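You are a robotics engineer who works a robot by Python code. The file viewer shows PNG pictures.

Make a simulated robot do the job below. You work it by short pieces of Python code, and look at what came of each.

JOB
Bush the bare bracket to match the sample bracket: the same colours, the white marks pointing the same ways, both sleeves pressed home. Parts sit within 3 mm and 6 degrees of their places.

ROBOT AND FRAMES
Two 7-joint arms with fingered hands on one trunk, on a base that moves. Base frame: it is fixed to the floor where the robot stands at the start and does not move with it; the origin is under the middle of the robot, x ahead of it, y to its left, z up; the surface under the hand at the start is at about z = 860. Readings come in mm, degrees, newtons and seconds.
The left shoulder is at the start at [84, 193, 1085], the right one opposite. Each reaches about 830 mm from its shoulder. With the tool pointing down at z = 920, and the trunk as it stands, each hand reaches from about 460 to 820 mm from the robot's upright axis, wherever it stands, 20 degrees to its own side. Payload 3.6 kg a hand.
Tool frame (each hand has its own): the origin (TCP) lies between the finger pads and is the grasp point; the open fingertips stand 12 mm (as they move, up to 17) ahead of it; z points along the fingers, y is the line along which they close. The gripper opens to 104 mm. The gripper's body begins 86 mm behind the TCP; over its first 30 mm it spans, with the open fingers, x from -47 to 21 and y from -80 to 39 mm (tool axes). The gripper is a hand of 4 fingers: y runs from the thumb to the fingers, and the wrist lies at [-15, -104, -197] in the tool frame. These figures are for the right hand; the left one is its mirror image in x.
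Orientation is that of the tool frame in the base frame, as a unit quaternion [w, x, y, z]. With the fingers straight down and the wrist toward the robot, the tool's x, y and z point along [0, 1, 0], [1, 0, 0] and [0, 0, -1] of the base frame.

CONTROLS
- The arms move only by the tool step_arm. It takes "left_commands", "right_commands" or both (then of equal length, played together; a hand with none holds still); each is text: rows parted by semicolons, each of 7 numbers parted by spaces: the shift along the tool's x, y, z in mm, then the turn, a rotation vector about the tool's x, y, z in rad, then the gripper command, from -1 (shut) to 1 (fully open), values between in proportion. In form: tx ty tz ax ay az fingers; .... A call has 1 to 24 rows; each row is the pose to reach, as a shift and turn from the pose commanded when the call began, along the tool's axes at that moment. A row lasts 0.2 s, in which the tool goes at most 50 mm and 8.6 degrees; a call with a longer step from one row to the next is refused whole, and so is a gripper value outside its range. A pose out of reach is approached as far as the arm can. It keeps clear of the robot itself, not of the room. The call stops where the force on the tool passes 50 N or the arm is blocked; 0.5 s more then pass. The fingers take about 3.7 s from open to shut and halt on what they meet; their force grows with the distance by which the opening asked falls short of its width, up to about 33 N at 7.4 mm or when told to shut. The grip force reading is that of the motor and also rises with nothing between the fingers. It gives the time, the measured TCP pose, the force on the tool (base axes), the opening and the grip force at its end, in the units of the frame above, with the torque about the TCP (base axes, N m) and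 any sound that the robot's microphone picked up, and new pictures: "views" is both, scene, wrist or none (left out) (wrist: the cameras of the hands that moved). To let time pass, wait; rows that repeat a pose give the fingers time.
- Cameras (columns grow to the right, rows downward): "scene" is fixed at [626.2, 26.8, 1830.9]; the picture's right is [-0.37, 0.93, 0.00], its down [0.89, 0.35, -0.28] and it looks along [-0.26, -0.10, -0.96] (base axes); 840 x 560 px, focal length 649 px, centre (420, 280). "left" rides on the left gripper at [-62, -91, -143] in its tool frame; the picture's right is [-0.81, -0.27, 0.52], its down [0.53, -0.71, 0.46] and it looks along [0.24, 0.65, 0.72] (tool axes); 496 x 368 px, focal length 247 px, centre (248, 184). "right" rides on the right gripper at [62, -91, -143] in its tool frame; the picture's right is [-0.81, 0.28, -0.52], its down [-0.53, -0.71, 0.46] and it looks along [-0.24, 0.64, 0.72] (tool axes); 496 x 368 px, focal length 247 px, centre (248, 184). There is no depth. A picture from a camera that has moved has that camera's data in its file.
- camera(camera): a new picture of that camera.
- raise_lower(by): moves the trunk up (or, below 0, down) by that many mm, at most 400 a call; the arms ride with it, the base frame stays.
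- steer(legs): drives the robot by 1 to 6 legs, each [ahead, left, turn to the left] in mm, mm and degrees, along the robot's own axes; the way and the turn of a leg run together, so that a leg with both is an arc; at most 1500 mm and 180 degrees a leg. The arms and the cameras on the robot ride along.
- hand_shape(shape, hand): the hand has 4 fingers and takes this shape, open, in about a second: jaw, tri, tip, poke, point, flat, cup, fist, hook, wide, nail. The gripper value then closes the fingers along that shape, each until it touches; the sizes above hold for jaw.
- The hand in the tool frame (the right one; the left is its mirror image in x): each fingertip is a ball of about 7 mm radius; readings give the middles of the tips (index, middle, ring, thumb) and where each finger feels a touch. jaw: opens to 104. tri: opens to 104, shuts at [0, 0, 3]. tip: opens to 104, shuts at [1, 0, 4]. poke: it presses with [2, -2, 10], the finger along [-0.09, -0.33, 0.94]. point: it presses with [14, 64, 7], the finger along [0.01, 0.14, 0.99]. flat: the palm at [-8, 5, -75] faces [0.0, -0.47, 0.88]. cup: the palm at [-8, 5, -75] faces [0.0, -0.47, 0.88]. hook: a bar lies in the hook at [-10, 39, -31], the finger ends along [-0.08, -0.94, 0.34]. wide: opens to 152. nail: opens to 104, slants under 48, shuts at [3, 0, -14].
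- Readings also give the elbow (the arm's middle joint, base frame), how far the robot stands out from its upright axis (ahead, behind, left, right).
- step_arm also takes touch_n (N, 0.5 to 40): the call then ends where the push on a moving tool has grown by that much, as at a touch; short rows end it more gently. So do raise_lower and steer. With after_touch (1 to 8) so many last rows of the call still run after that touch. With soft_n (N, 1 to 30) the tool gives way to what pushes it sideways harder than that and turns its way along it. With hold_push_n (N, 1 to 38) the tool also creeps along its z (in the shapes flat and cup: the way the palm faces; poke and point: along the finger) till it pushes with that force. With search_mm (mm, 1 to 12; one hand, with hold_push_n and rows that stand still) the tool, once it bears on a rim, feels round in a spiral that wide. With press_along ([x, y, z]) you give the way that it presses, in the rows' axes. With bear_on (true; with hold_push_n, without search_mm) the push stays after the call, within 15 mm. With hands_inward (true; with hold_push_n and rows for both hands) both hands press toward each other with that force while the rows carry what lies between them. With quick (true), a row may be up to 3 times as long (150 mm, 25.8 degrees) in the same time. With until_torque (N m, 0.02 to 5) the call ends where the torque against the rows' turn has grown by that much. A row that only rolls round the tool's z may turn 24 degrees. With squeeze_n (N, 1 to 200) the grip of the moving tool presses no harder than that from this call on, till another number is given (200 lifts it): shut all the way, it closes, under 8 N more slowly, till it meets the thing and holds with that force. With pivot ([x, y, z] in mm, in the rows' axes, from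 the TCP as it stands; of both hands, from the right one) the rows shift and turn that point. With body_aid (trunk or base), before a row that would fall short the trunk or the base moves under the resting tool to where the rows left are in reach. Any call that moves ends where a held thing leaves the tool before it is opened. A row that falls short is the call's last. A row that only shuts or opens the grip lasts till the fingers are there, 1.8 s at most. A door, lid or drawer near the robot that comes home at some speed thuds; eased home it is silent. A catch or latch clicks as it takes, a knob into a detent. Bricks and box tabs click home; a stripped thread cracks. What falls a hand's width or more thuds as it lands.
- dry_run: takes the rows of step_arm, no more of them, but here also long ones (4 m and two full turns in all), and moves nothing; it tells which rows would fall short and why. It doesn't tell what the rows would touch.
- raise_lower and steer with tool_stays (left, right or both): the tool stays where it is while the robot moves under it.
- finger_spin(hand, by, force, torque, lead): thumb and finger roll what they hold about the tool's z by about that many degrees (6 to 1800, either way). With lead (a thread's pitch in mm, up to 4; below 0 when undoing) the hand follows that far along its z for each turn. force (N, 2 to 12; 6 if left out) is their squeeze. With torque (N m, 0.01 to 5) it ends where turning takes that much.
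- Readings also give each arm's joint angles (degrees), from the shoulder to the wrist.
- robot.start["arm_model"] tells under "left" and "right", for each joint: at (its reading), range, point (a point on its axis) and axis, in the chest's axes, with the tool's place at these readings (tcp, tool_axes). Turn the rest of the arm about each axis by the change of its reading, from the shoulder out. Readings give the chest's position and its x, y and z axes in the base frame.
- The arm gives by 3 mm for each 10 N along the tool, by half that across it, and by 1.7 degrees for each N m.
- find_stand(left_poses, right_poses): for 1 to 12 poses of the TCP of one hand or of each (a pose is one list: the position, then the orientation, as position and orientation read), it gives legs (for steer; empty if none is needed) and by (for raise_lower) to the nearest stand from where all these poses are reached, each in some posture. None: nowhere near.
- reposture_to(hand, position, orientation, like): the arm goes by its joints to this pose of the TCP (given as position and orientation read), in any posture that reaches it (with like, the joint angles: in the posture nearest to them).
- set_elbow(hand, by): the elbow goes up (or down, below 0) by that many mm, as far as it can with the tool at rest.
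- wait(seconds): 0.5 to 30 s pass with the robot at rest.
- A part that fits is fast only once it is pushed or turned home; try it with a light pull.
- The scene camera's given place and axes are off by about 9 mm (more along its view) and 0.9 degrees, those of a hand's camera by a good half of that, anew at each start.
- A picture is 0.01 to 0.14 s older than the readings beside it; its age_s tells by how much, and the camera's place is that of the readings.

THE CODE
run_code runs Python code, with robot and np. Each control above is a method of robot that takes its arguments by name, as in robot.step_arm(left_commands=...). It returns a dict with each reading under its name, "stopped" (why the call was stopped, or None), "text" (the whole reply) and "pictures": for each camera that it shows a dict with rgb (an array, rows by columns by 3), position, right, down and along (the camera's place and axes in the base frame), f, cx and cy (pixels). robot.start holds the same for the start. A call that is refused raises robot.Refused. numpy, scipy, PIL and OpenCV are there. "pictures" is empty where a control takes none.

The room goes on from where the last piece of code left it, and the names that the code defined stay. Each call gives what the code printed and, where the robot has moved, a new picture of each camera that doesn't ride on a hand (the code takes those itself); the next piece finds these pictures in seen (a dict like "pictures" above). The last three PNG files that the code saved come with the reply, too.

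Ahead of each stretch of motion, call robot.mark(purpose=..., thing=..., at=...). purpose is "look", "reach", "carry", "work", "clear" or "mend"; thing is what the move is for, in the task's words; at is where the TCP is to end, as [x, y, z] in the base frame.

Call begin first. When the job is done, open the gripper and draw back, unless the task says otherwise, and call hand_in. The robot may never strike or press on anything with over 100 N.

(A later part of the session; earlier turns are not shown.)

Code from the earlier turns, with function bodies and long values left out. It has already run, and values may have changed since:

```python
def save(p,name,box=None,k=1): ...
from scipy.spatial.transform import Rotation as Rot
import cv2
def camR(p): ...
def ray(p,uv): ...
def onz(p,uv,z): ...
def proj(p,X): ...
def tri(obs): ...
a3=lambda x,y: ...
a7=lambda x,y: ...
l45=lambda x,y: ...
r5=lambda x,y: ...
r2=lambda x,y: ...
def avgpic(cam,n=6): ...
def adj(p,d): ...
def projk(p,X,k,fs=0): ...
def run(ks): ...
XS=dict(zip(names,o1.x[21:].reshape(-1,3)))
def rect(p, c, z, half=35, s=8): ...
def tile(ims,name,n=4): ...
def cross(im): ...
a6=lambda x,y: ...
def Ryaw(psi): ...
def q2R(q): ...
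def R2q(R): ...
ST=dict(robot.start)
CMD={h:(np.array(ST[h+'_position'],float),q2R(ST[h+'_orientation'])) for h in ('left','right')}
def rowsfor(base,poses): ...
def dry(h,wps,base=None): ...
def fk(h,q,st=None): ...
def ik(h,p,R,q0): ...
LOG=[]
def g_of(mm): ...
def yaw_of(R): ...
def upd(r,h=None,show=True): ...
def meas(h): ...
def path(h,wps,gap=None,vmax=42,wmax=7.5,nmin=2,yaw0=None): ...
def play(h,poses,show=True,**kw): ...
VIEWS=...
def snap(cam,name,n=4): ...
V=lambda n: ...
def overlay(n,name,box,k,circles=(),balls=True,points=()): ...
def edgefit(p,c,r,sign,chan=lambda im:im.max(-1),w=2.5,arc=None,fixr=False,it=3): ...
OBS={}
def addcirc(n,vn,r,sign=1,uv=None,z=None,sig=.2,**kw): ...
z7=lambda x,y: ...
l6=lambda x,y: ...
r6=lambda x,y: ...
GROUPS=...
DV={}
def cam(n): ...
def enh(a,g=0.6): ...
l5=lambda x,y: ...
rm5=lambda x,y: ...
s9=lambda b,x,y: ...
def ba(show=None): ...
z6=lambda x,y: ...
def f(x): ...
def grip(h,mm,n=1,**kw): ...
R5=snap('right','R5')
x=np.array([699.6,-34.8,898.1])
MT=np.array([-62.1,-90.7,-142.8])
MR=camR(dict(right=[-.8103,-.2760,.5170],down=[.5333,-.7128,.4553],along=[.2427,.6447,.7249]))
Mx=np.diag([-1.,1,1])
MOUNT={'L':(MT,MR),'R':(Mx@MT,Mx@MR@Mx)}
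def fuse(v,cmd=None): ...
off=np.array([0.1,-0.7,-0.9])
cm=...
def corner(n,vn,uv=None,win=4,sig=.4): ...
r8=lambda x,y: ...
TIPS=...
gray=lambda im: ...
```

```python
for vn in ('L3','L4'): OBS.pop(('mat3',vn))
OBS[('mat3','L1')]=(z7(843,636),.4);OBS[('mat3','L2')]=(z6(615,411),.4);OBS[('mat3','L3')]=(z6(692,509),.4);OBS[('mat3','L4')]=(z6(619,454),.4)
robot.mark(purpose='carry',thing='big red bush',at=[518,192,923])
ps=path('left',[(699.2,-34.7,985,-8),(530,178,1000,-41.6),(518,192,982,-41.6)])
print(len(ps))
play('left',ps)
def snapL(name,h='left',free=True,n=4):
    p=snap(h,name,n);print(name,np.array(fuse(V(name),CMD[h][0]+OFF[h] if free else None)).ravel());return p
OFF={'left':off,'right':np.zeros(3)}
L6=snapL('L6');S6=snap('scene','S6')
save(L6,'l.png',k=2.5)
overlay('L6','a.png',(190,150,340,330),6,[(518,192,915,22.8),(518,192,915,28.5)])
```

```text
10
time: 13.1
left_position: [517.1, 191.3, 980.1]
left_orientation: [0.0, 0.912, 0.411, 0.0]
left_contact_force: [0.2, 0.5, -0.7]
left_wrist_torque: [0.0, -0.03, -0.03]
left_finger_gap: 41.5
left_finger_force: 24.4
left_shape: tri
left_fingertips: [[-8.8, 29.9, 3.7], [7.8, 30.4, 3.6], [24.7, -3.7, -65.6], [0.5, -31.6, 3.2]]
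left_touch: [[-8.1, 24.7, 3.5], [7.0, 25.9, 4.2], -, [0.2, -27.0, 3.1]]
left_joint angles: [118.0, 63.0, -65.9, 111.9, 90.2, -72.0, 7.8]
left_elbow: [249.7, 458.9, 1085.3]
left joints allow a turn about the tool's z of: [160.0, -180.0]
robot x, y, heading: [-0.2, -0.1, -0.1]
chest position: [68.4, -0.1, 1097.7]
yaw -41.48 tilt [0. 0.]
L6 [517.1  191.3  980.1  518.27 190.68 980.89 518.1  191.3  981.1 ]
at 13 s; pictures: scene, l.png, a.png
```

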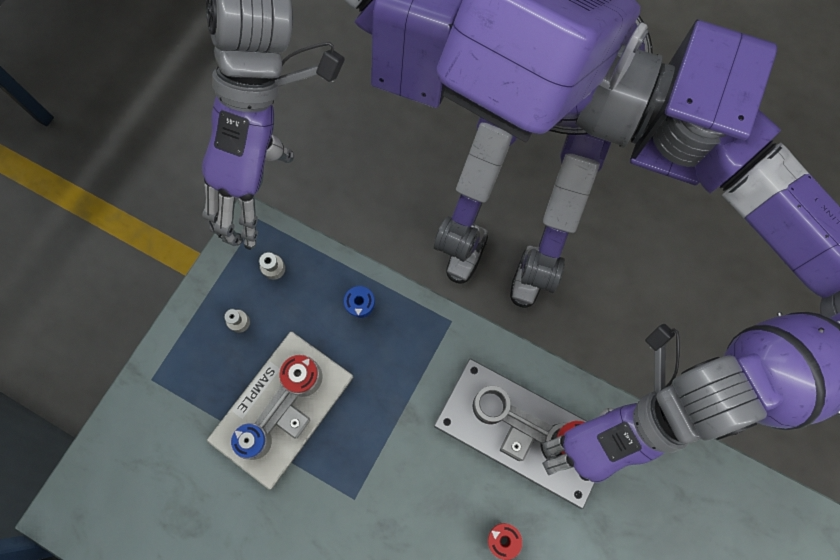

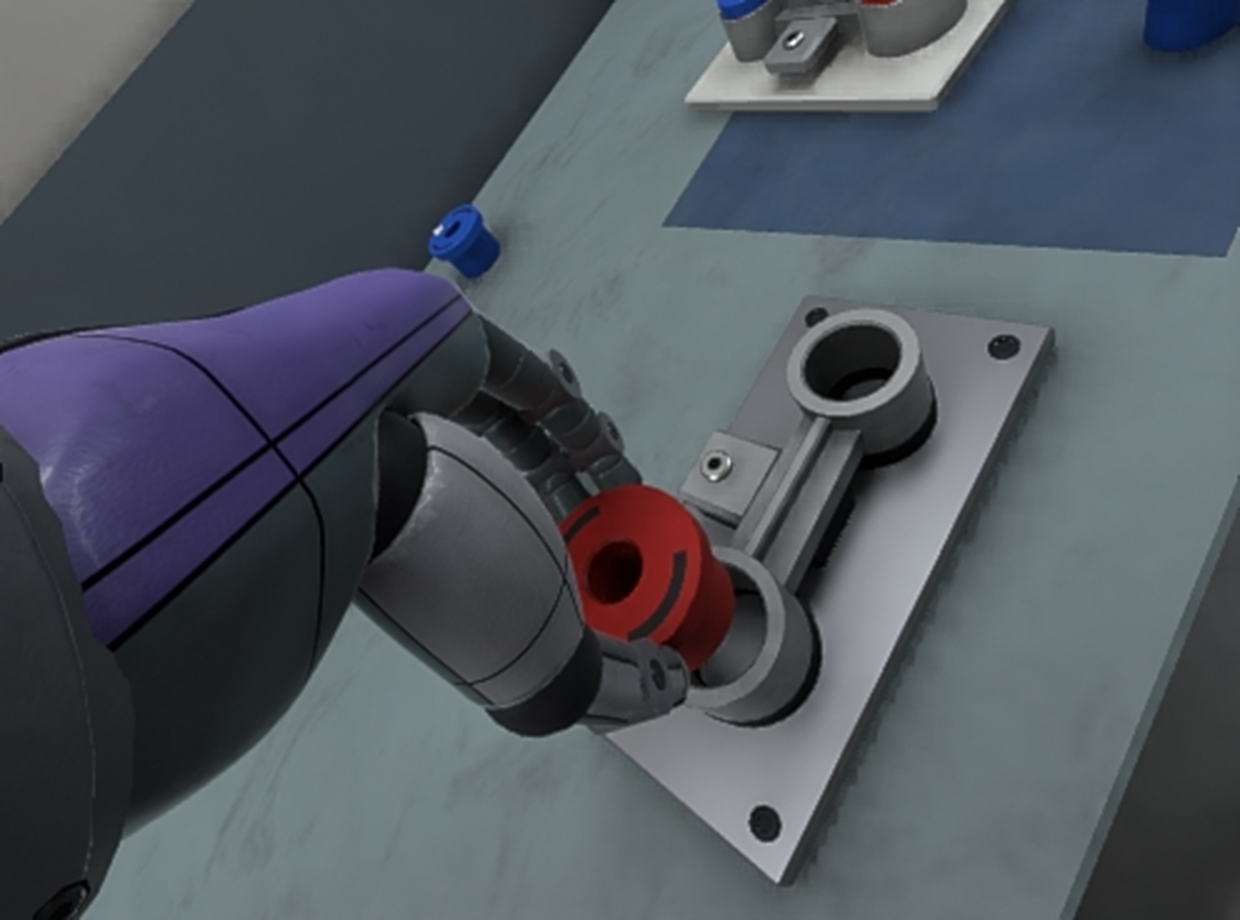

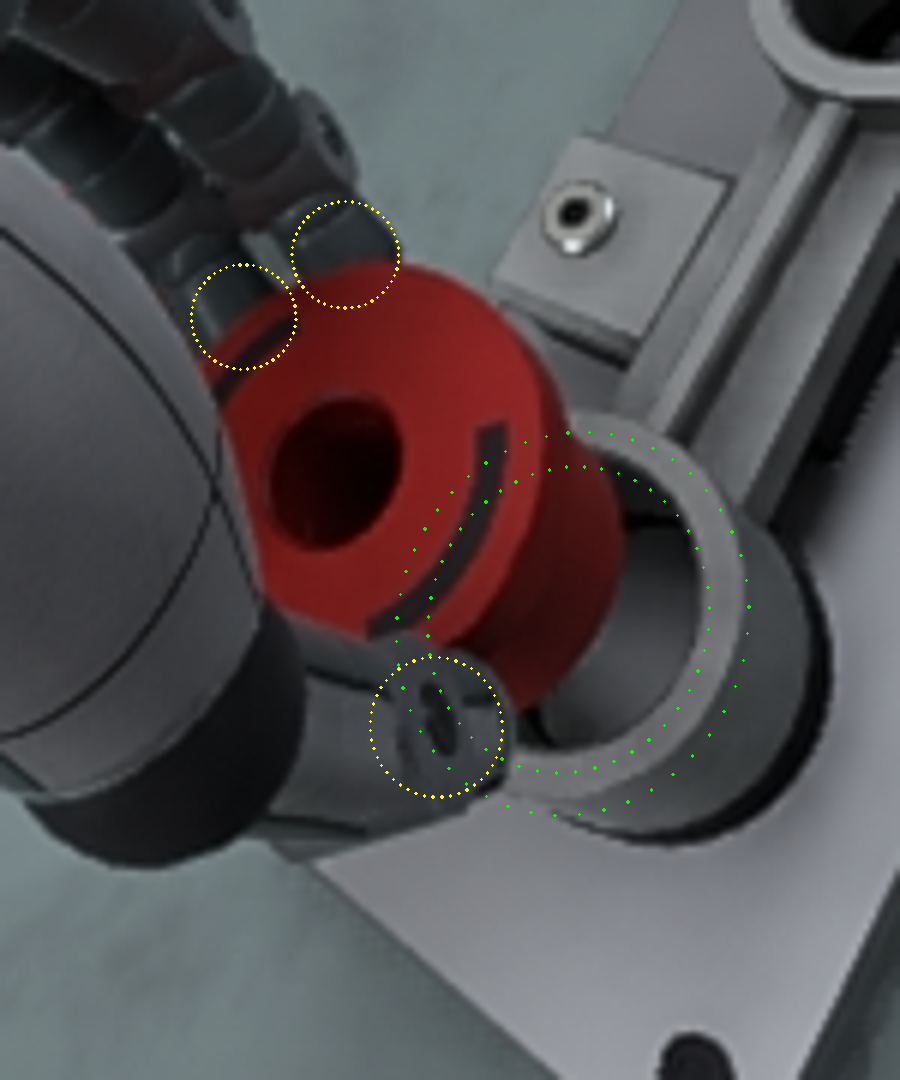

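```python
XS['eyeB']=np.array([519.5,190.5,915.]);XS['eyeS']=np.array([505.5,77,915.])
u25=lambda x,y:np.array((x,y))/2.5
addcirc('eyeB','L6',22.6,1,uv=z6(562,596),chan=gray,arc=(120,285),sig=.35)
addcirc('eyeB','S0',22.6,1,uv=np.array(a6(882,445)),chan=gray,sig=.25,w=2)
addcirc('eyeB','L0',22.6,1,uv=np.array(l45(138,1122)),chan=gray,arc=(20,200),sig=.35)
addcirc('eyeS','L6',18.8,1,uv=u25(854,361),chan=gray)
addcirc('eyeS','L0',18.8,1,uv=np.array(l45(448,1009)),chan=gray)
addcirc('eyeS','S6',18.8,1,chan=gray,w=2)
GROUPS.append(['eyeB','eyeS'])
addcirc('bolt','L6',2.7,1,uv=z6(574,213),z=914,chan=gray,w=1.5,sig=.3)
addcirc('bolt','S0',2.7,1,z=914,chan=gray,w=1.5,sig=.25)
XS['screw4']=onz(cam('L6'),u25(1004,346),874.4);GROUPS[2].append('screw4')
for n,vn,uv in [('screw4','L6',u25(1004,346)),('screw4','S6',None),('screw4','L0',np.array(l45(670,1100))),('screw2','L6',u25(764,822)),('screw1','S6',None),('screw2','S0',None),('screw3','S0',None),('screw1','L0',None),('screw2','L0',None),('screw1','R0',None)]:
    addcirc(n,vn,5.3,1,uv=uv,chan=gray,sig=.35)
OBS[('mat3','L6')]=(u25(662,225),.5);OBS[('mat1','L6')]=(u25(1227,257),.5);OBS[('sbolt','L6')]=(u25(794,38),.6);OBS[('sc2','L6')]=(u25(686,98),.7);OBS[('sc1','L6')]=(u25(938,98),.7)
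addcirc('bluefar','L6',9,1,uv=u25(455,230),sig=.4,w=4)
OBS[('bolt','L0')]=(np.array(l45(272,945)),1.5)
ba(['red2','bluenear','mat1','pc1','screw1','screw2','screw3','screw4','eyeB','eyeS','bolt','sbolt','sred'])
for n in ('eyeB','eyeS'): print(n,onz(cam('L6'),OBS[(n,'L6')][0],XS[n][2]))
tile([cross(rect(cam(v),XS[n],XS[n][2],40,6)) for v,n in (('S0','eyeB'),('L0','eyeB'),('L6','eyeB'),('S6','eyeS'),('L0','eyeS'),('L6','eyeS'))],'a.png',3)
```

```text
eyeB L6 [520.66 189.98 915.  ] r 23.58 e 0.12 f 1.00 moved px [-1.64 -0.34]
eyeB S0 [518.92 190.97 915.  ] r 23.10 e 0.10 f 1.00 moved px [-0.11 -0.22]
eyeB L0 [518.99 191.44 915.  ] r 22.86 e 0.17 f 1.00 moved px [-1.26 -3.25]
eyeS L6 [505.43  74.82 915.  ] r 18.21 e 0.12 f 1.00 moved px [-1.46  0.53]
eyeS L0 [504.35  76.38 915.  ] r 18.93 e 0.11 f 1.00 moved px [-0.2  -0.89]
eyeS S6 [504.79  76.54 915.  ] r 19.13 e 0.11 f 1.00 moved px [-0.14 -0.6 ]
bolt L6 [545.02 128.47 914.  ] r 2.87 e 0.01 f 1.00 moved px [ 0.04 -0.05]
bolt S0 [547.93 127.35 914.  ] r 2.61 e 0.20 f 1.00 moved px [0.18 0.27]
screw4 L6 [463.68  35.54 874.4 ] r 5.99 e 0.11 f 1.00 moved px [-0.03  0.43]
screw4 S6 [463.52  36.51 874.4 ] r 5.54 e 0.10 f 1.00 moved px [1.   0.21]
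screw4 L0 [462.96  35.98 874.4 ] r 5.62 e 0.10 f 1.00 moved px [-0.02  0.41]
screw2 L6 [489.67 244.3  874.37] r 5.81 e 0.09 f 1.00 moved px [0.44 0.66]
screw1 S6 [548.99  25.77 874.39] r 5.53 e 0.09 f 1.00 moved px [0.14 0.36]
screw2 S0 [489.55 245.27 874.37] r 5.64 e 0.10 f 1.00 moved px [0.53 0.26]
screw3 S0 [575.02 234.63 874.36] r 5.60 e 0.10 f 1.00 moved px [0.19 0.41]
screw1 L0 [548.25  25.46 874.39] r 5.56 e 0.11 f 1.00 moved px [0.08 0.25]
screw2 L0 [488.71 244.55 874.37] r 5.66 e 0.10 f 1.00 moved px [0.12 0.18]
screw1 R0 [547.96  24.95 874.39] r 6.12 e 0.20 f 1.00 moved px [0.21 0.43]
bluefar L6 [892.4  -35.35 896.59] r 8.16 e 0.61 f 1.00 moved px [-0.8   0.11]
chi2 93.12015028931043 dof 202
S [ -0.32  -5.37 -13.03   0.21  -0.73   0.02] [1.23 2.14 1.35 0.12 0.1  0.06]
L [-2.27  1.14  2.39 -0.39  0.58  0.19] [0.5  0.51 0.97 0.1  0.1  0.09]
R [ 0.13  3.85 -3.43 -0.39 -0.03  0.48] [0.57 0.53 1.1  0.09 0.11 0.1 ]
bluenear [ 431.72 -162.49  897.26] [0.72 0.45 1.03]
bolt [547.28 127.41 909.59] [0.65 0.49 1.06]
eyeB [519.05 190.41 916.43] [0.64 0.54 0.95]
eyeS [504.5   76.13 916.17] [0.62 0.43 0.9 ]
mat1 [401.7  -22.38 859.24] [0.76 0.6  1.12]
pc1 [559.91   9.95 870.55] [0.78 0.59 1.51]
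red2 [699.77 -35.06 897.28] [0.77 0.43 1.04]
sbolt [ 632.5  -177.43  894.49] [0.78 0.55 1.23]
screw1 [548.53  25.32 874.12] [0.67 0.47 1.02]
screw2 [489.15 244.73 874.12] [0.68 0.66 1.03]
screw3 [574.68 234.21 874.13] [0.75 0.75 1.05]
screw4 [463.31  36.05 874.15] [0.68 0.54 1.01]
sred [ 566.6  -198.83  915.7 ] [0.76 0.43 1.04]
eyeB [519.38 190.46 916.43]
eyeS [504.52  76.15 916.17]
at 13 s; pictures: a.png
```

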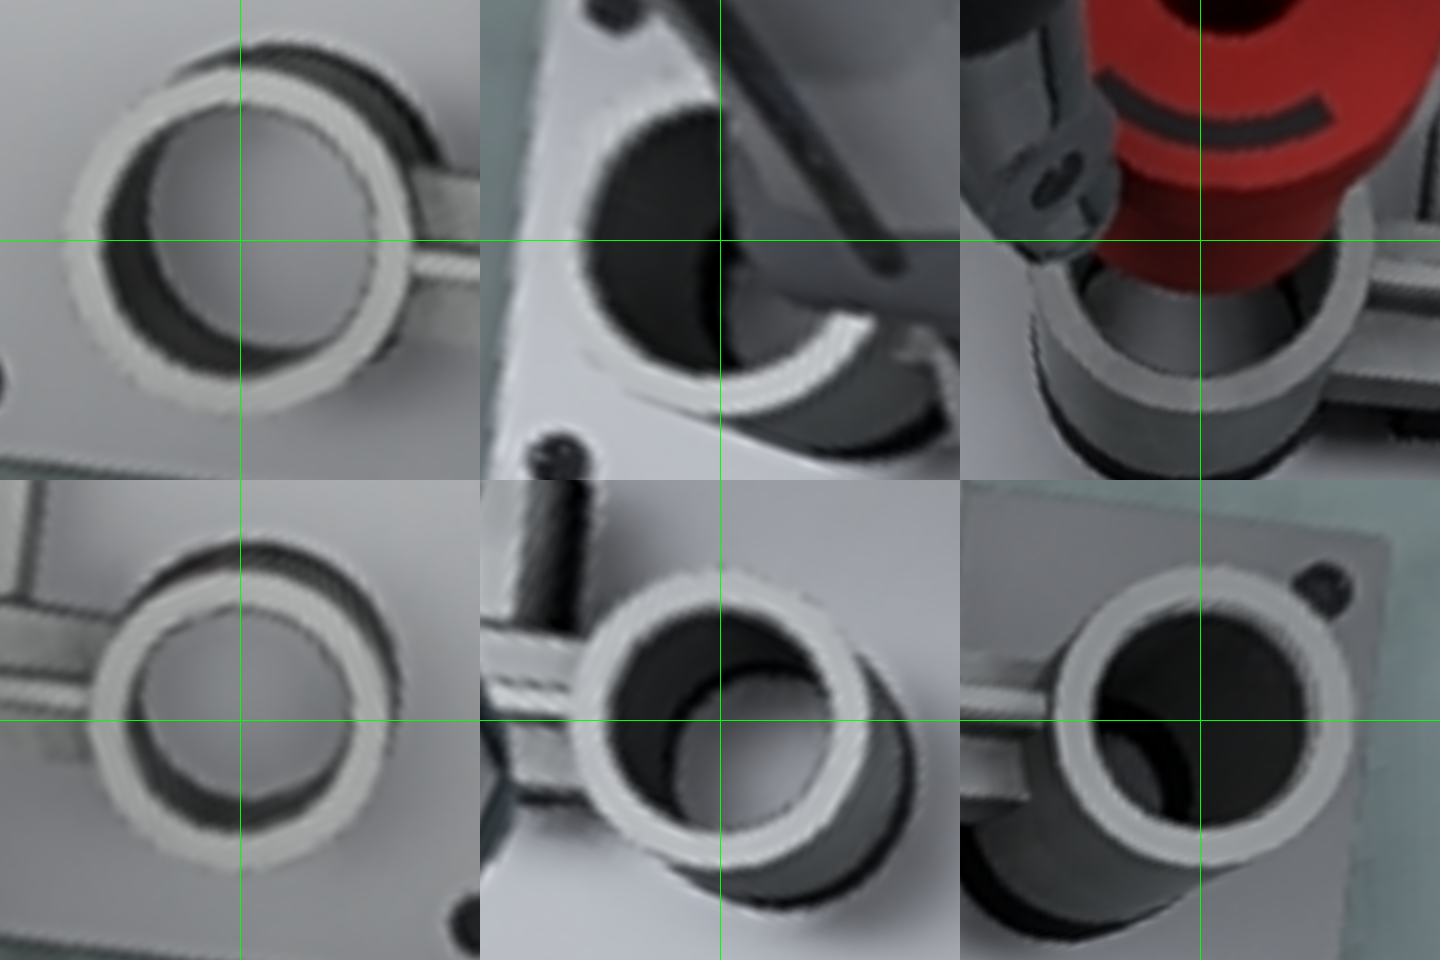

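```python
addcirc('eyeS','L6',25,-1,chan=gray,w=2)
addcirc('eyeB','L6',28.8,-1,chan=gray,arc=(110,250),fixr=True,w=2,sig=.3)
print(edgefit(cam('L6'),XS['eyeB'],23.1,1,gray,arc=(110,265),fixr=True,w=2))
ba(['red2','bluenear','mat1','eyeB','eyeS'])
def handpose(n):
    v=V(n);p=adj(v['p'],DV.get(n,np.zeros(6)));t,M=MOUNT[v['c']];R=camR(p)@M.T;return p['position']-R@t,R
p4,R4_=handpose('L4');print('L4',p4,'bush in tool before closing',R4_.T@(XS['red2']-p4))
dz=XS['red2'][2]-p4[2]
p6,R6_=handpose('L6')
red=lambda im:im[...,0]
c,r_,e,f_=edgefit(cam('L6'),[*p6[:2],p6[2]+dz],9,1);print('held hole',c,r_,'hand',p6,yaw_of(R6_),'in tool',R6_.T@(c-p6))
print('flange',edgefit(cam('L6'),c,27,-1,red,arc=(170,330),w=2))
print('eye',onz(cam('L6'),OBS[('eyeB','L6')][0],XS['eyeB'][2]))
rd=lambda im:im[...,0]-im[...,1]
print('bottom L6',edgefit(cam('L6'),c-[0,0,36],21.5,-1,rd,arc=(135,225),fixr=True,w=2)[0]-c)
print('bottom L4',edgefit(cam('L4'),XS['red2']-[0,0,36],21.5,-1,rd,arc=(168,258),fixr=True,w=2)[0]-XS['red2'])
d=XS['eyeB']-XS['eyeS'];print(np.degrees(np.arctan2(d[1],d[0])),np.linalg.norm(d))
tile([cross(rect(cam('L6'),c,c[2],40,8))],'a.png',1)
```

```text
eyeS L6 [505.12  75.42 916.17] r 24.96 e 0.11 f 0.94 moved px [-0.36 -0.67]
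eyeB L6 [519.05 190.2  916.43] r 28.80 e 0.09 f 0.94 moved px [ 0.41 -0.13]
(array([519.06, 190.38, 916.43]), np.float64(23.1), np.float64(0.10682286793184836), np.float64(1.0))
chi2 94.60783288792479 dof 202
S [ -0.4   -5.68 -12.9    0.19  -0.72   0.03] [1.23 2.13 1.35 0.12 0.1  0.06]
L [-2.28  1.13  2.36 -0.39  0.59  0.22] [0.5  0.51 0.97 0.1  0.1  0.09]
R [ 0.18  3.82 -3.44 -0.4  -0.05  0.5 ] [0.57 0.53 1.09 0.09 0.11 0.1 ]
bluenear [ 431.65 -162.42  897.39] [0.72 0.45 1.03]
eyeB [518.83 190.29 916.92] [0.63 0.53 0.94]
eyeS [504.57  76.04 916.91] [0.62 0.44 0.9 ]
mat1 [401.63 -22.26 859.16] [0.75 0.6  1.12]
red2 [699.7  -35.06 897.36] [0.77 0.43 1.04]
L4 [699.97 -35.76 897.06] bush in tool before closing [ 0.65 -0.37 -0.3 ]
held hole [518.01 192.15 980.72] 9.148236215812089 hand [517.64 191.42 980.42] -41.333417359382636 in tool [ 0.79 -0.21 -0.3 ]
flange (array([518.51, 191.94, 980.72]), np.float64(27.102647328114482), np.float64(0.16104347954108889), np.float64(0.95))
eye [518.83 190.31 916.92]
bottom L6 [ -0.21  -0.43 -36.  ]
bottom L4 [ -0.2   -0.23 -36.  ]
82.88636994771673 115.14019291317373
at 13 s; pictures: a.png
```

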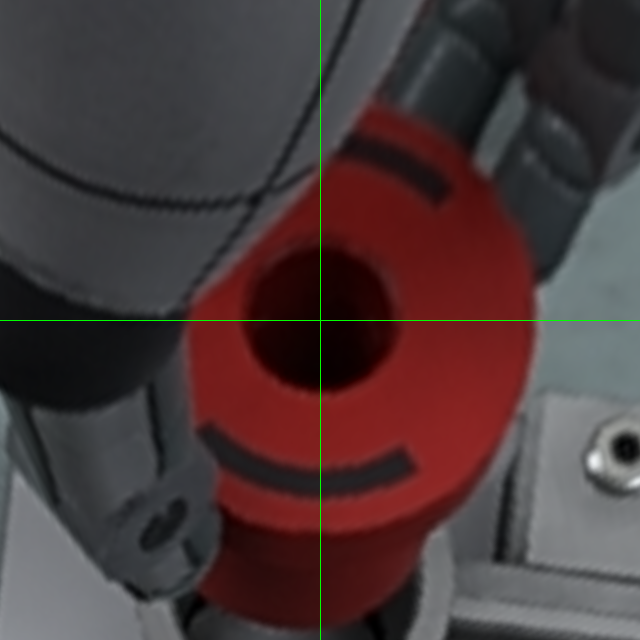

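```python
robot.mark(purpose='carry',thing='big red bush',at=[518.7,189.7,925])
ps=path('left',[(518.7,190.3,975,-41.6),(518.7,190.3,960,-41.6),(518.7,190.3,926,-41.6)],vmax=5)
play('left',ps,touch_n=6)
L7=snapL('L7',free=False)
e=XS['eyeB']
overlay('L7','a.png',(190,150,340,330),6,[(*e,28.8),(e[0],e[1],V('L7')['pose'][0][2]+.3,9)])
```

```text
time: 15.4
left_position: [518.9, 189.6, 950.6]
left_orientation: [0.0, 0.912, 0.411, -0.002]
left_contact_force: [-0.2, 0.4, -0.4]
left_wrist_torque: [0.01, 0.03, 0.0]
left_finger_gap: 41.0
left_finger_force: 24.9
left_shape: tri
left_fingertips: [[-8.8, 29.9, 3.7], [8.1, 28.7, 3.5], [24.7, -3.7, -65.6], [-1.1, -31.7, 3.2]]
left_touch: [[-7.8, 24.7, 4.8], [7.0, 25.1, 3.8], -, [-0.5, -27.7, 2.9]]
left_joint angles: [114.0, 63.6, -66.7, 113.0, 87.3, -68.6, 7.8]
left_elbow: [245.6, 458.1, 1073.5]
left joints allow a turn about the tool's z of: [170.0, -180.0]
robot x, y, heading: [-0.2, -0.1, -0.1]
chest position: [68.3, -0.1, 1097.7]
stopped in row 9 (left hand): the force on the tool changed by as much as was asked; the commanded pose now lies on the row's line, as far along as the tool got
yaw -41.48 tilt [-0.21 -0.09]
L7 [518.9  189.6  950.6  519.29 189.39 951.02]
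at 15 s; pictures: scene, a.png
```

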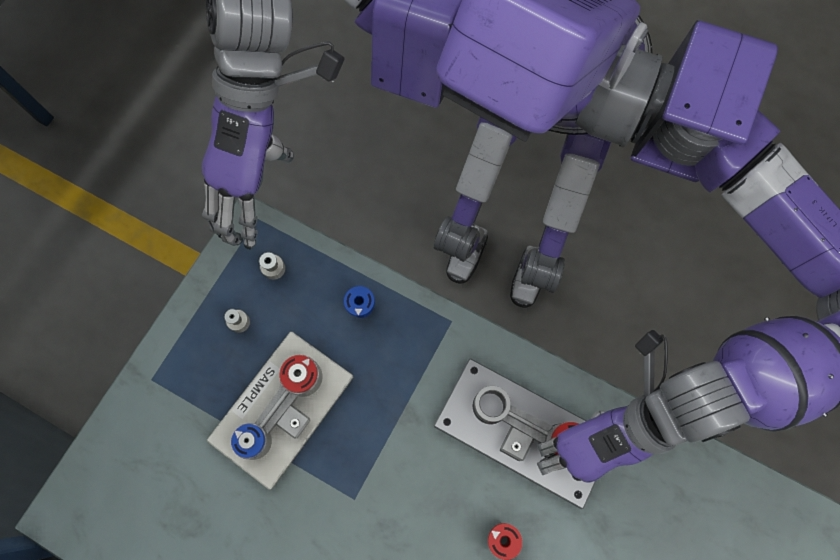

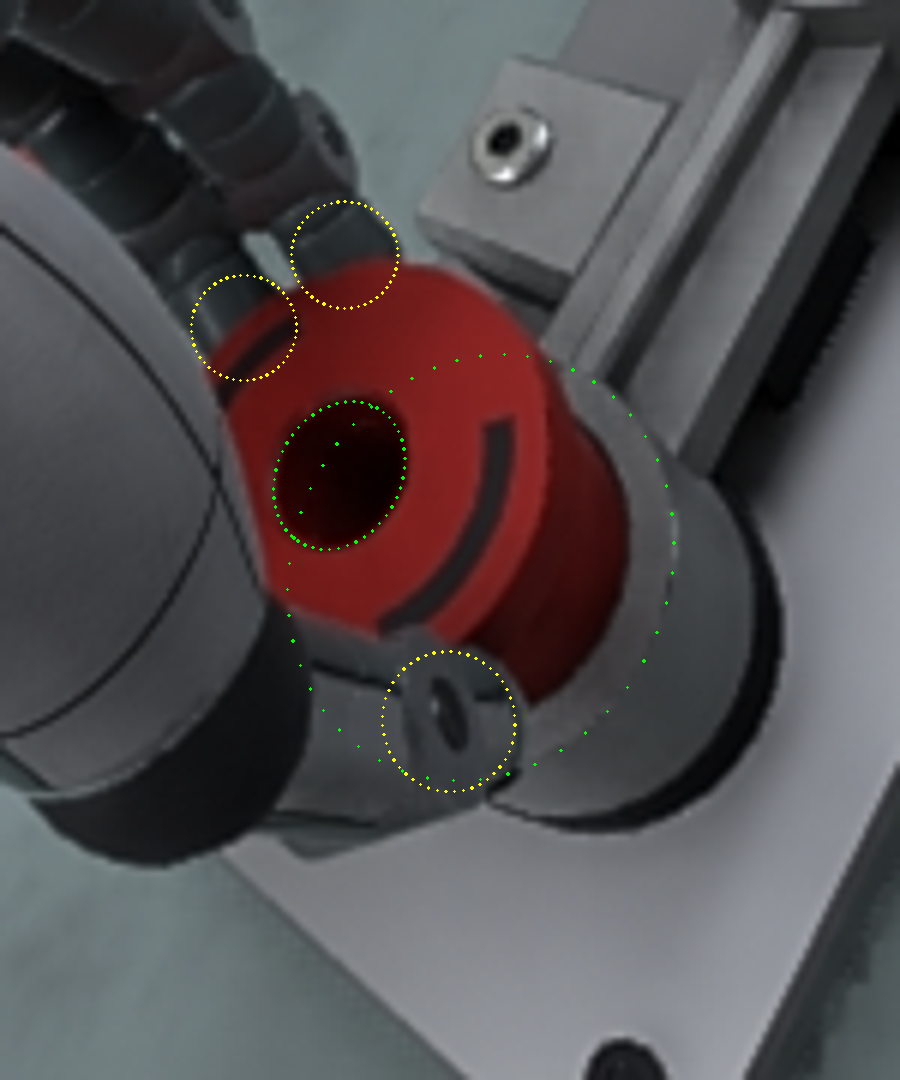

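```python
CMD['left']=(np.array([518.7,190.3,951.7]),Ryaw(-41.6))
robot.mark(purpose='work',thing='big red bush',at=[518.8,189.6,925])
ps=[(CMD['left'][0],CMD['left'][1],-1)]*12
play('left',ps,hold_push_n=20)
L8=snapL('L8',free=False)
overlay('L8','a.png',(190,150,340,330),6,[(*e,28.8),(e[0],e[1],V('L8')['pose'][0][2]+.3,9)])
```

```text
time: 18.1
left_position: [519.9, 189.5, 926.2]
left_orientation: [0.005, 0.911, 0.412, 0.005]
left_contact_force: [-1.8, -0.1, 19.6]
left_mean force: [-1.08, 0.64, 10.51]
left_wrist_torque: [0.02, -0.01, -0.05]
left_finger_gap: 41.5
left_finger_force: 25.3
left_shape: tri
left_fingertips: [[-9.7, 27.6, 4.5], [8.1, 29.1, 3.0], [24.7, -3.7, -65.6], [-1.1, -31.7, 3.2]]
left_touch: [[-7.5, 23.7, 3.9], [7.1, 25.6, 6.8], -, [-1.0, -28.1, 3.7]]
left_joint angles: [110.4, 64.4, -67.4, 114.1, 84.4, -64.7, 7.5]
left_elbow: [241.1, 460.5, 1061.7]
left joints allow a turn about the tool's z of: [170.0, -160.0]
robot x, y, heading: [-0.2, -0.1, -0.1]
chest position: [64.5, -0.7, 1097.6]
yaw -41.33 tilt [ 0.76 -0.29]
L8 [519.9  189.5  926.2  519.09 189.31 926.46]
at 18 s; pictures: scene, a.png
```

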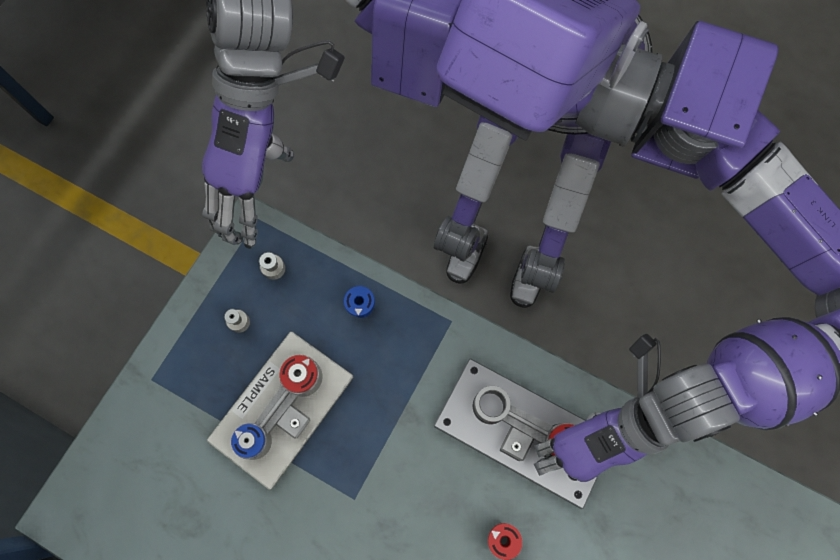

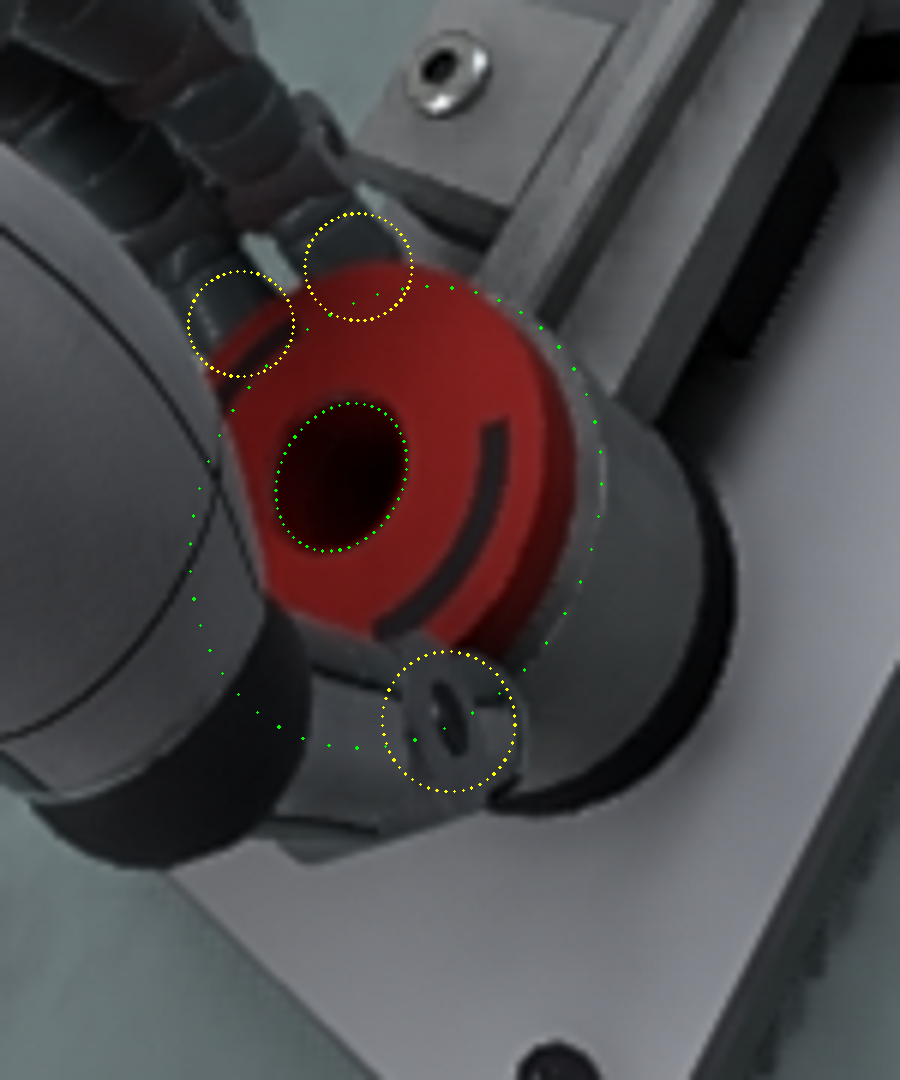

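```python
def height_on_axis(p,uv,axy):
    o,d=ray(p,uv);t=((axy[:2]-o[:2])@d[:2])/(d[:2]@d[:2]);X=o+t*d;return X[2],X[:2]-axy[:2]
p=cam('L8')
ce=edgefit(p,e,28.8,-1,gray,arc=(165,250),fixr=True,w=1.2);print(ce)
cb=edgefit(p,XS['bolt'],2.7,1,gray,w=1.5);print(cb,XS['bolt'])
ch=edgefit(p,[e[0],e[1],926.5],9.1,1);print(ch)
print(height_on_axis(p,proj(p,ch[0]),ce[0]),height_on_axis(p,proj(p,ch[0]),e))
cf=edgefit(p,[e[0],e[1],926.5],27,-1,red,arc=(165,260),fixr=True,w=1.5);print(cf,height_on_axis(p,proj(p,cf[0]),ce[0]))
cl=edgefit(p,[e[0],e[1],918.5],27,-1,rd,arc=(165,250),fixr=True,w=1.5);print(cl,height_on_axis(p,proj(p,cl[0]),ce[0]))
save(dict(rgb=enh(L8['rgb'],.6)),'l.png',(220,180,320,290),10)
```

```text
(array([518.16, 190.28, 916.92]), np.float64(28.8), np.float64(0.15241201383499003), np.float64(0.8636363636363636))
(array([546.92, 127.23, 909.63]), np.float64(2.9849622110372813), np.float64(0.09653318783381426), np.float64(1.0)) [547.23 127.45 909.63]
(array([519.28, 190.14, 926.5 ]), np.float64(9.203389514825957), np.float64(0.10132537180635914), np.float64(1.0))
(np.float64(927.9584992027785), array([0.  , 0.01])) (np.float64(927.1075247638138), array([-0.01, -0.09]))
(array([519.72, 189.96, 926.5 ]), np.float64(27.0), np.float64(0.10632441895436173), np.float64(1.0)) (np.float64(928.5456500534953), array([-0.01, -0.1 ]))
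(array([519.45, 190.36, 918.5 ]), np.float64(27.0), np.float64(0.07384900230408675), np.float64(1.0)) (np.float64(920.2347935984428), array([0.03, 0.25]))
at 18 s; pictures: l.png
```

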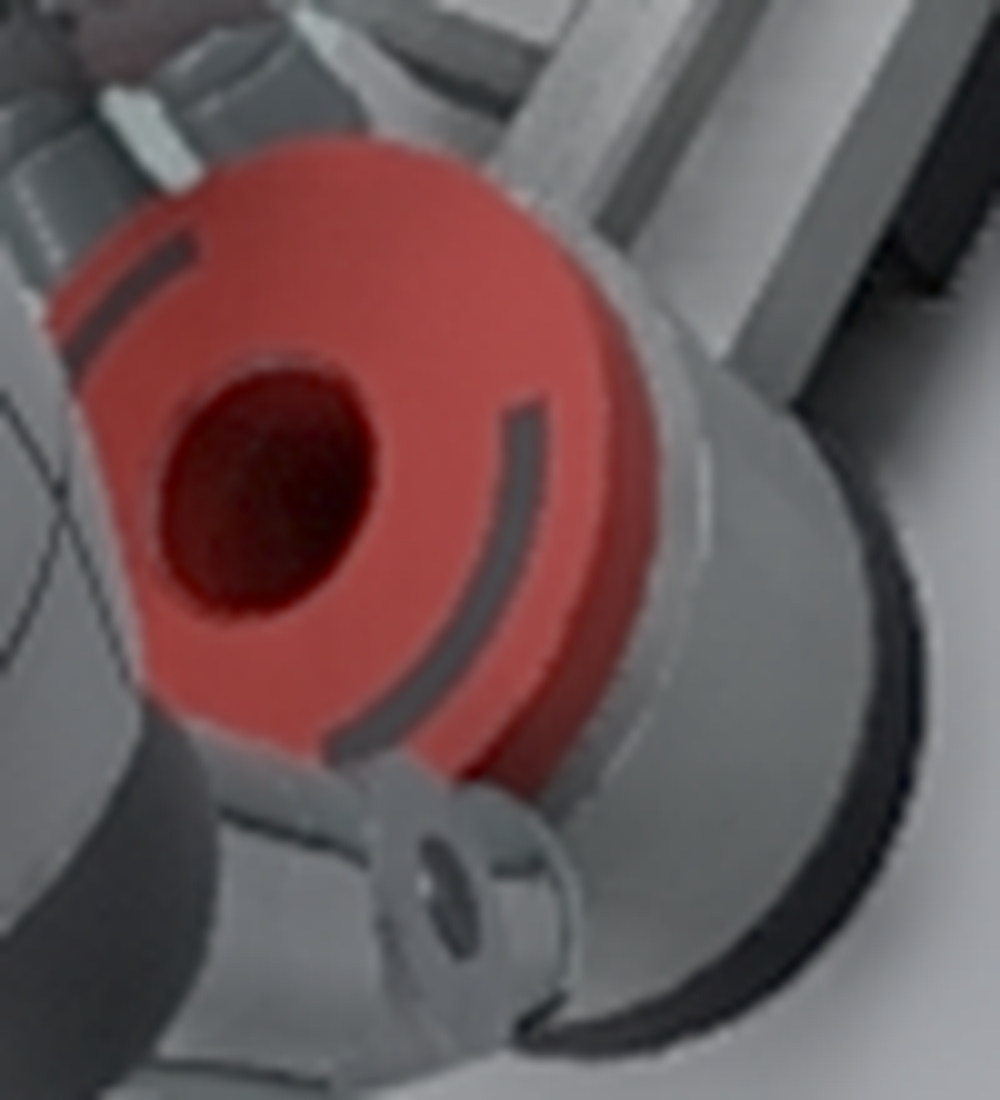

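```python
def cmd_probe(h,R):
    acc=[]
    for k in range(4):
        dlt=np.full(3,(k-1.5)/4)
        t=R.T@dlt
        r=robot.dry_run(**{h+'_commands':'%.3f %.3f %.3f 0 0 0 0'%tuple(t)})
        key=[q for q in r if 'fingertips at the last' in q][0]
        acc.append(np.array(r[key])-dlt)
    T=np.mean(acc,0);return T,T-np.array(ST[h+'_fingertips'])@R.T
T,est=cmd_probe('left',Ryaw(-41.6));print(T,est,est.mean(0),sep='\n')
```

```text
[[533.75 164.5  911.25]
 [546.   176.5  912.25]
 [532.5  211.   980.25]
 [494.25 210.25 912.25]]
[[519.55 190.08 915.75]
 [518.86 189.76 915.25]
 [518.87 190.07 914.65]
 [518.69 190.03 915.45]]
[518.99 189.99 915.28]
at 18 s; pictures: scene
```

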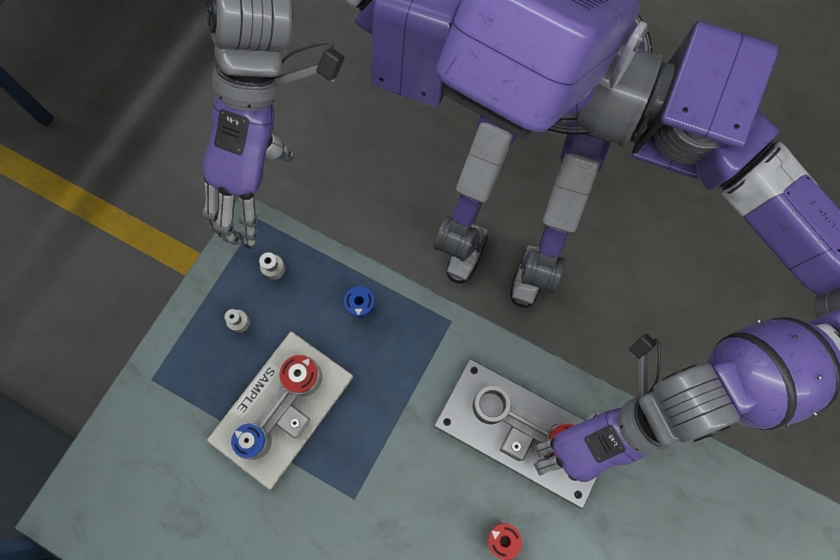

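```python
Ry=Ryaw(-41.6);OFF['left']=np.zeros(3)
CMD['left']=(np.array([518.8,189.7,915.3]),Ry)
robot.mark(purpose='work',thing='big red bush',at=[518.8,190.2,935])
P=lambda x,y,z,g:(np.array([x,y,z],float),Ry,g_of(g))
play('left',[P(518.8,189.7,926,0),P(518.8,189.7,926,58),P(518.8,190.2,934,58),P(518.8,190.2,943,58),P(518.8,190.2,943,58),P(518.8,190.2,943,18)])
L9=snapL('L9')
overlay('L9','a.png',(190,150,340,330),6,[(*e,28.8),(e[0],e[1],925,9)])
```

```text
time: 21.3
left_position: [518.0, 188.6, 941.1]
left_orientation: [0.0, 0.912, 0.411, -0.002]
left_contact_force: [-0.2, 0.5, -0.7]
left_mean force: [-0.15, 0.15, 0.17]
left_wrist_torque: [0.03, 0.01, 0.01]
left_finger_gap: 18.2
left_finger_force: 0.1
left_shape: tri
left_fingertips: [[-9.1, 14.9, 4.0], [8.6, 15.7, 3.9], [24.9, -7.3, -55.9], [0.0, -16.6, 3.4]]
left_joint angles: [112.1, 63.8, -66.0, 113.5, 86.4, -67.9, 7.7]
left_elbow: [244.6, 459.7, 1066.9]
left joints allow a turn about the tool's z of: [170.0, -180.0]
robot x, y, heading: [-0.2, -0.1, -0.1]
chest position: [67.6, -1.4, 1097.5]
yaw -41.48 tilt [-0.21 -0.09]
L9 [518.   188.6  941.1  518.97 189.17 942.21 518.8  190.2  943.  ]
at 21 s; pictures: scene, a.png
```

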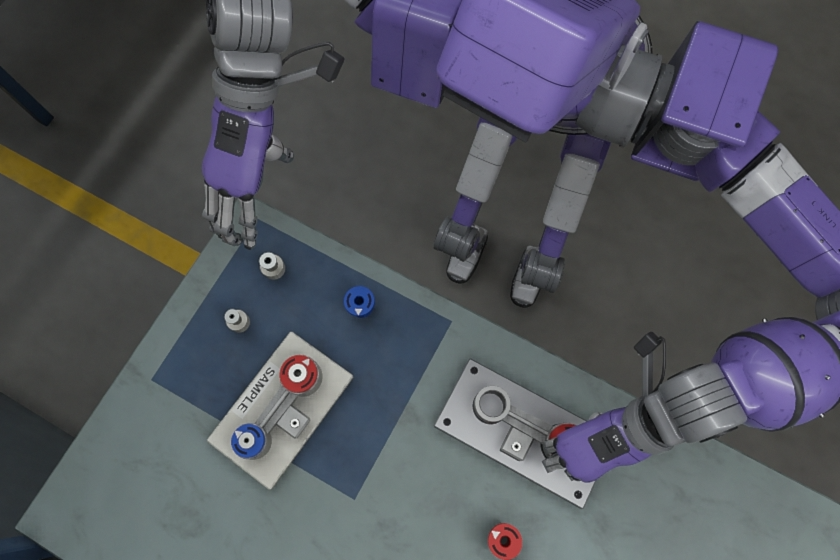

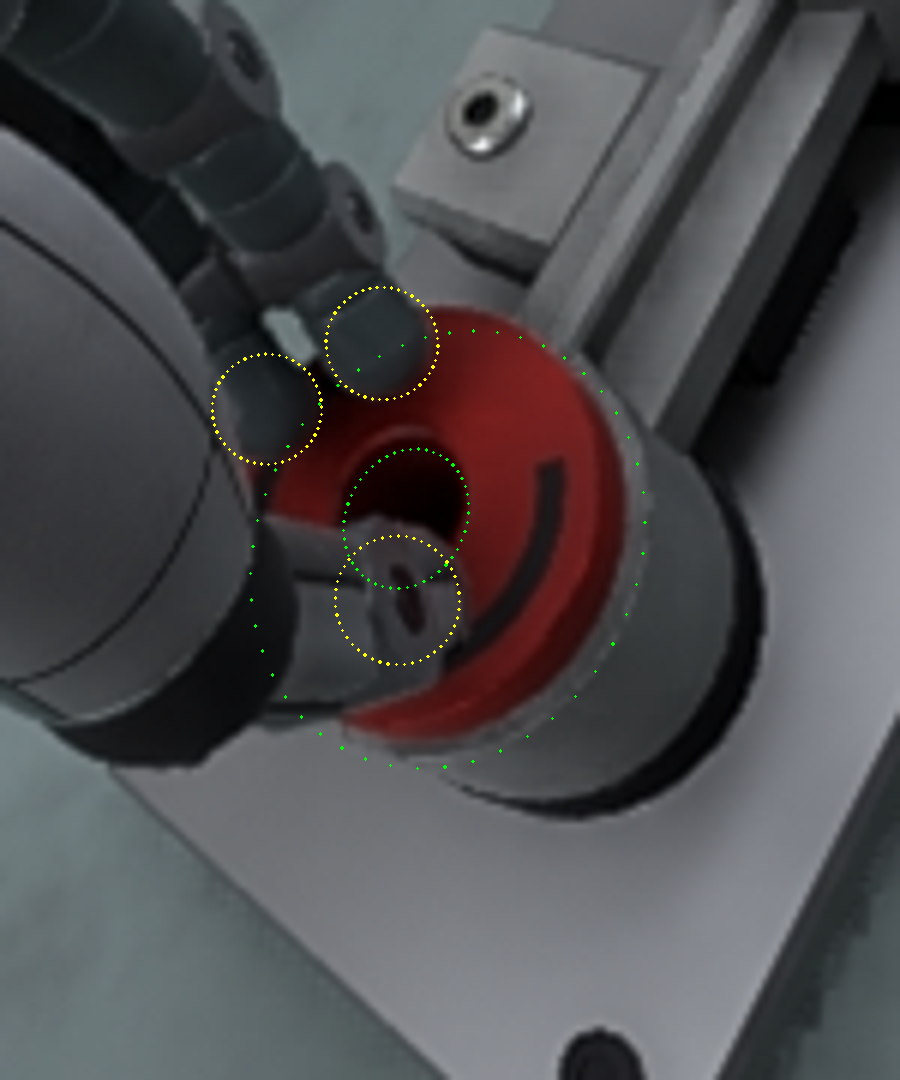

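```python
def bushgap(vn,e,R_eye,R_fl,arc,chan=red,chan2=rd):
    p=cam(vn)
    ce=edgefit(p,e,R_eye,-1,gray,arc=arc,fixr=True,w=1.5)
    cf=edgefit(p,e+[0,0,9],R_fl,-1,chan,arc=arc,fixr=True,w=1.8)
    cl=edgefit(p,e+[0,0,1],R_fl,-1,chan2,arc=arc,fixr=True,w=1.8)
    print(vn,'eye',ce[0],'top',height_on_axis(p,proj(p,cf[0]),ce[0]),'under',height_on_axis(p,proj(p,cl[0]),ce[0]))
bushgap('L9',e,28.8,27,(120,240))
robot.mark(purpose='work',thing='big red bush',at=[518.8,190.2,934])
play('left',[P(518.8,190.2,943,18)]*9,hold_push_n=30)
L10=snapL('L10',free=False)
bushgap('L10',e,28.8,27,(130,240))
overlay('L10','a.png',(190,150,340,330),6,[(*e,28.8),(e[0],e[1],925,9)])
print(cmd_probe('left',Ry)[1].mean(0))
```

```text
L9 eye [518.43 189.33 916.92] top (np.float64(927.8839972819027), array([0.03, 0.19])) under (np.float64(919.8108587188731), array([0.01, 0.06]))
time: 23.6
left_position: [516.8, 191.1, 937.1]
left_orientation: [-0.002, 0.912, 0.411, -0.002]
left_contact_force: [-7.2, 5.6, 28.3]
left_mean force: [-3.41, 2.9, 23.77]
left_wrist_torque: [0.29, 0.51, -0.05]
left_finger_gap: 18.3
left_finger_force: 3.8
left_shape: tri
left_fingertips: [[-8.1, 10.5, 3.4], [8.4, 10.1, 2.4], [25.6, -7.2, -61.5], [0.1, -15.9, 2.3]]
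left_touch: [[-6.7, 10.8, 11.1], -, -, [-3.5, -17.5, 10.5]]
left_joint angles: [111.4, 63.7, -66.0, 113.3, 85.9, -67.8, 7.4]
left_elbow: [243.9, 459.1, 1062.6]
left joints allow a turn about the tool's z of: [170.0, -160.0]
robot x, y, heading: [-0.3, -0.0, -0.1]
chest position: [64.4, 1.2, 1097.0]
heard: snap
yaw -41.48 tilt [-0.3   0.11]
L10 [516.8  191.1  937.1  517.19 190.99 937.93]
L10 eye [518.08 189.86 916.92] top (np.float64(926.458065745802), array([-0.01, -0.09])) under (np.float64(918.4711307393391), array([0.01, 0.05]))
[518.78 190.1  923.4 ]
at 24 s; pictures: scene, a.png
```

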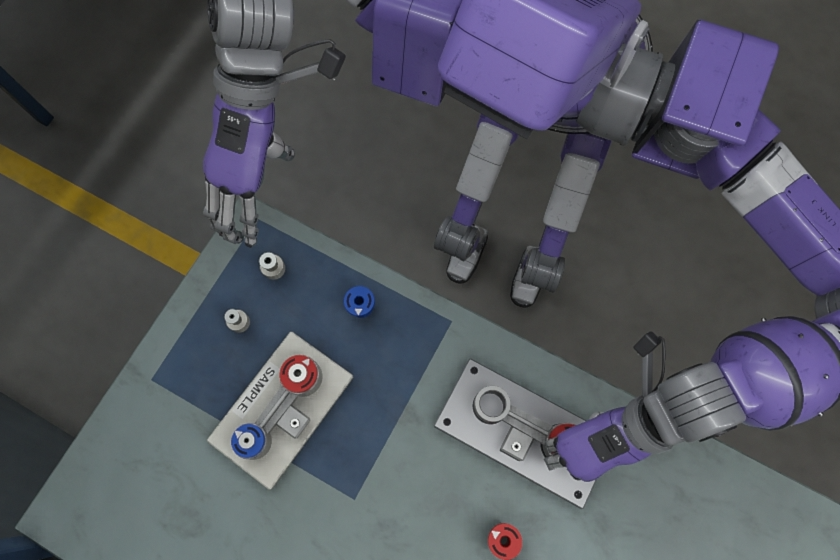

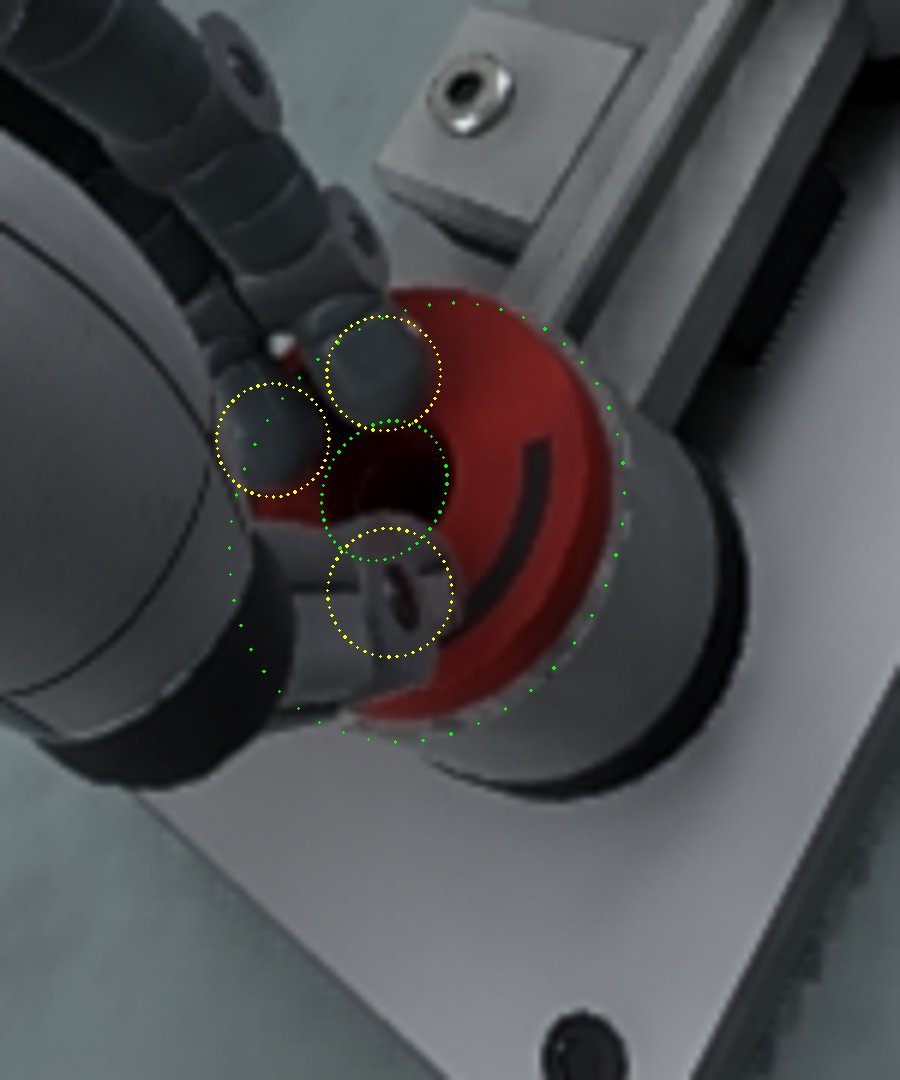

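```python
CMD['left']=(np.array([518.8,190.0,923.2]),Ry)
for p0 in (-130,-145,-160):
    print(p0,end=' ')
    dry('left',[(518.8,190,980,-41.6),(475,14,990,(p0-41.6)/2),(431.6,-162.4,980,p0),(431.6,-162.4,895,p0),(431.6,-162.4,980,p0),(468,-43,990,p0+76),(504.6,76,985,p0+152),(504.6,76,912,p0+152)])
b=XS['bluenear']
tile([cross(rect(cam(v),b,b[2],30,8)) for v in ('S6','R5')],'a.png',2)
```

```text
-130 every row is in reach
-145 every row is in reach
-160 every row is in reach
at 24 s; pictures: scene, a.png
```

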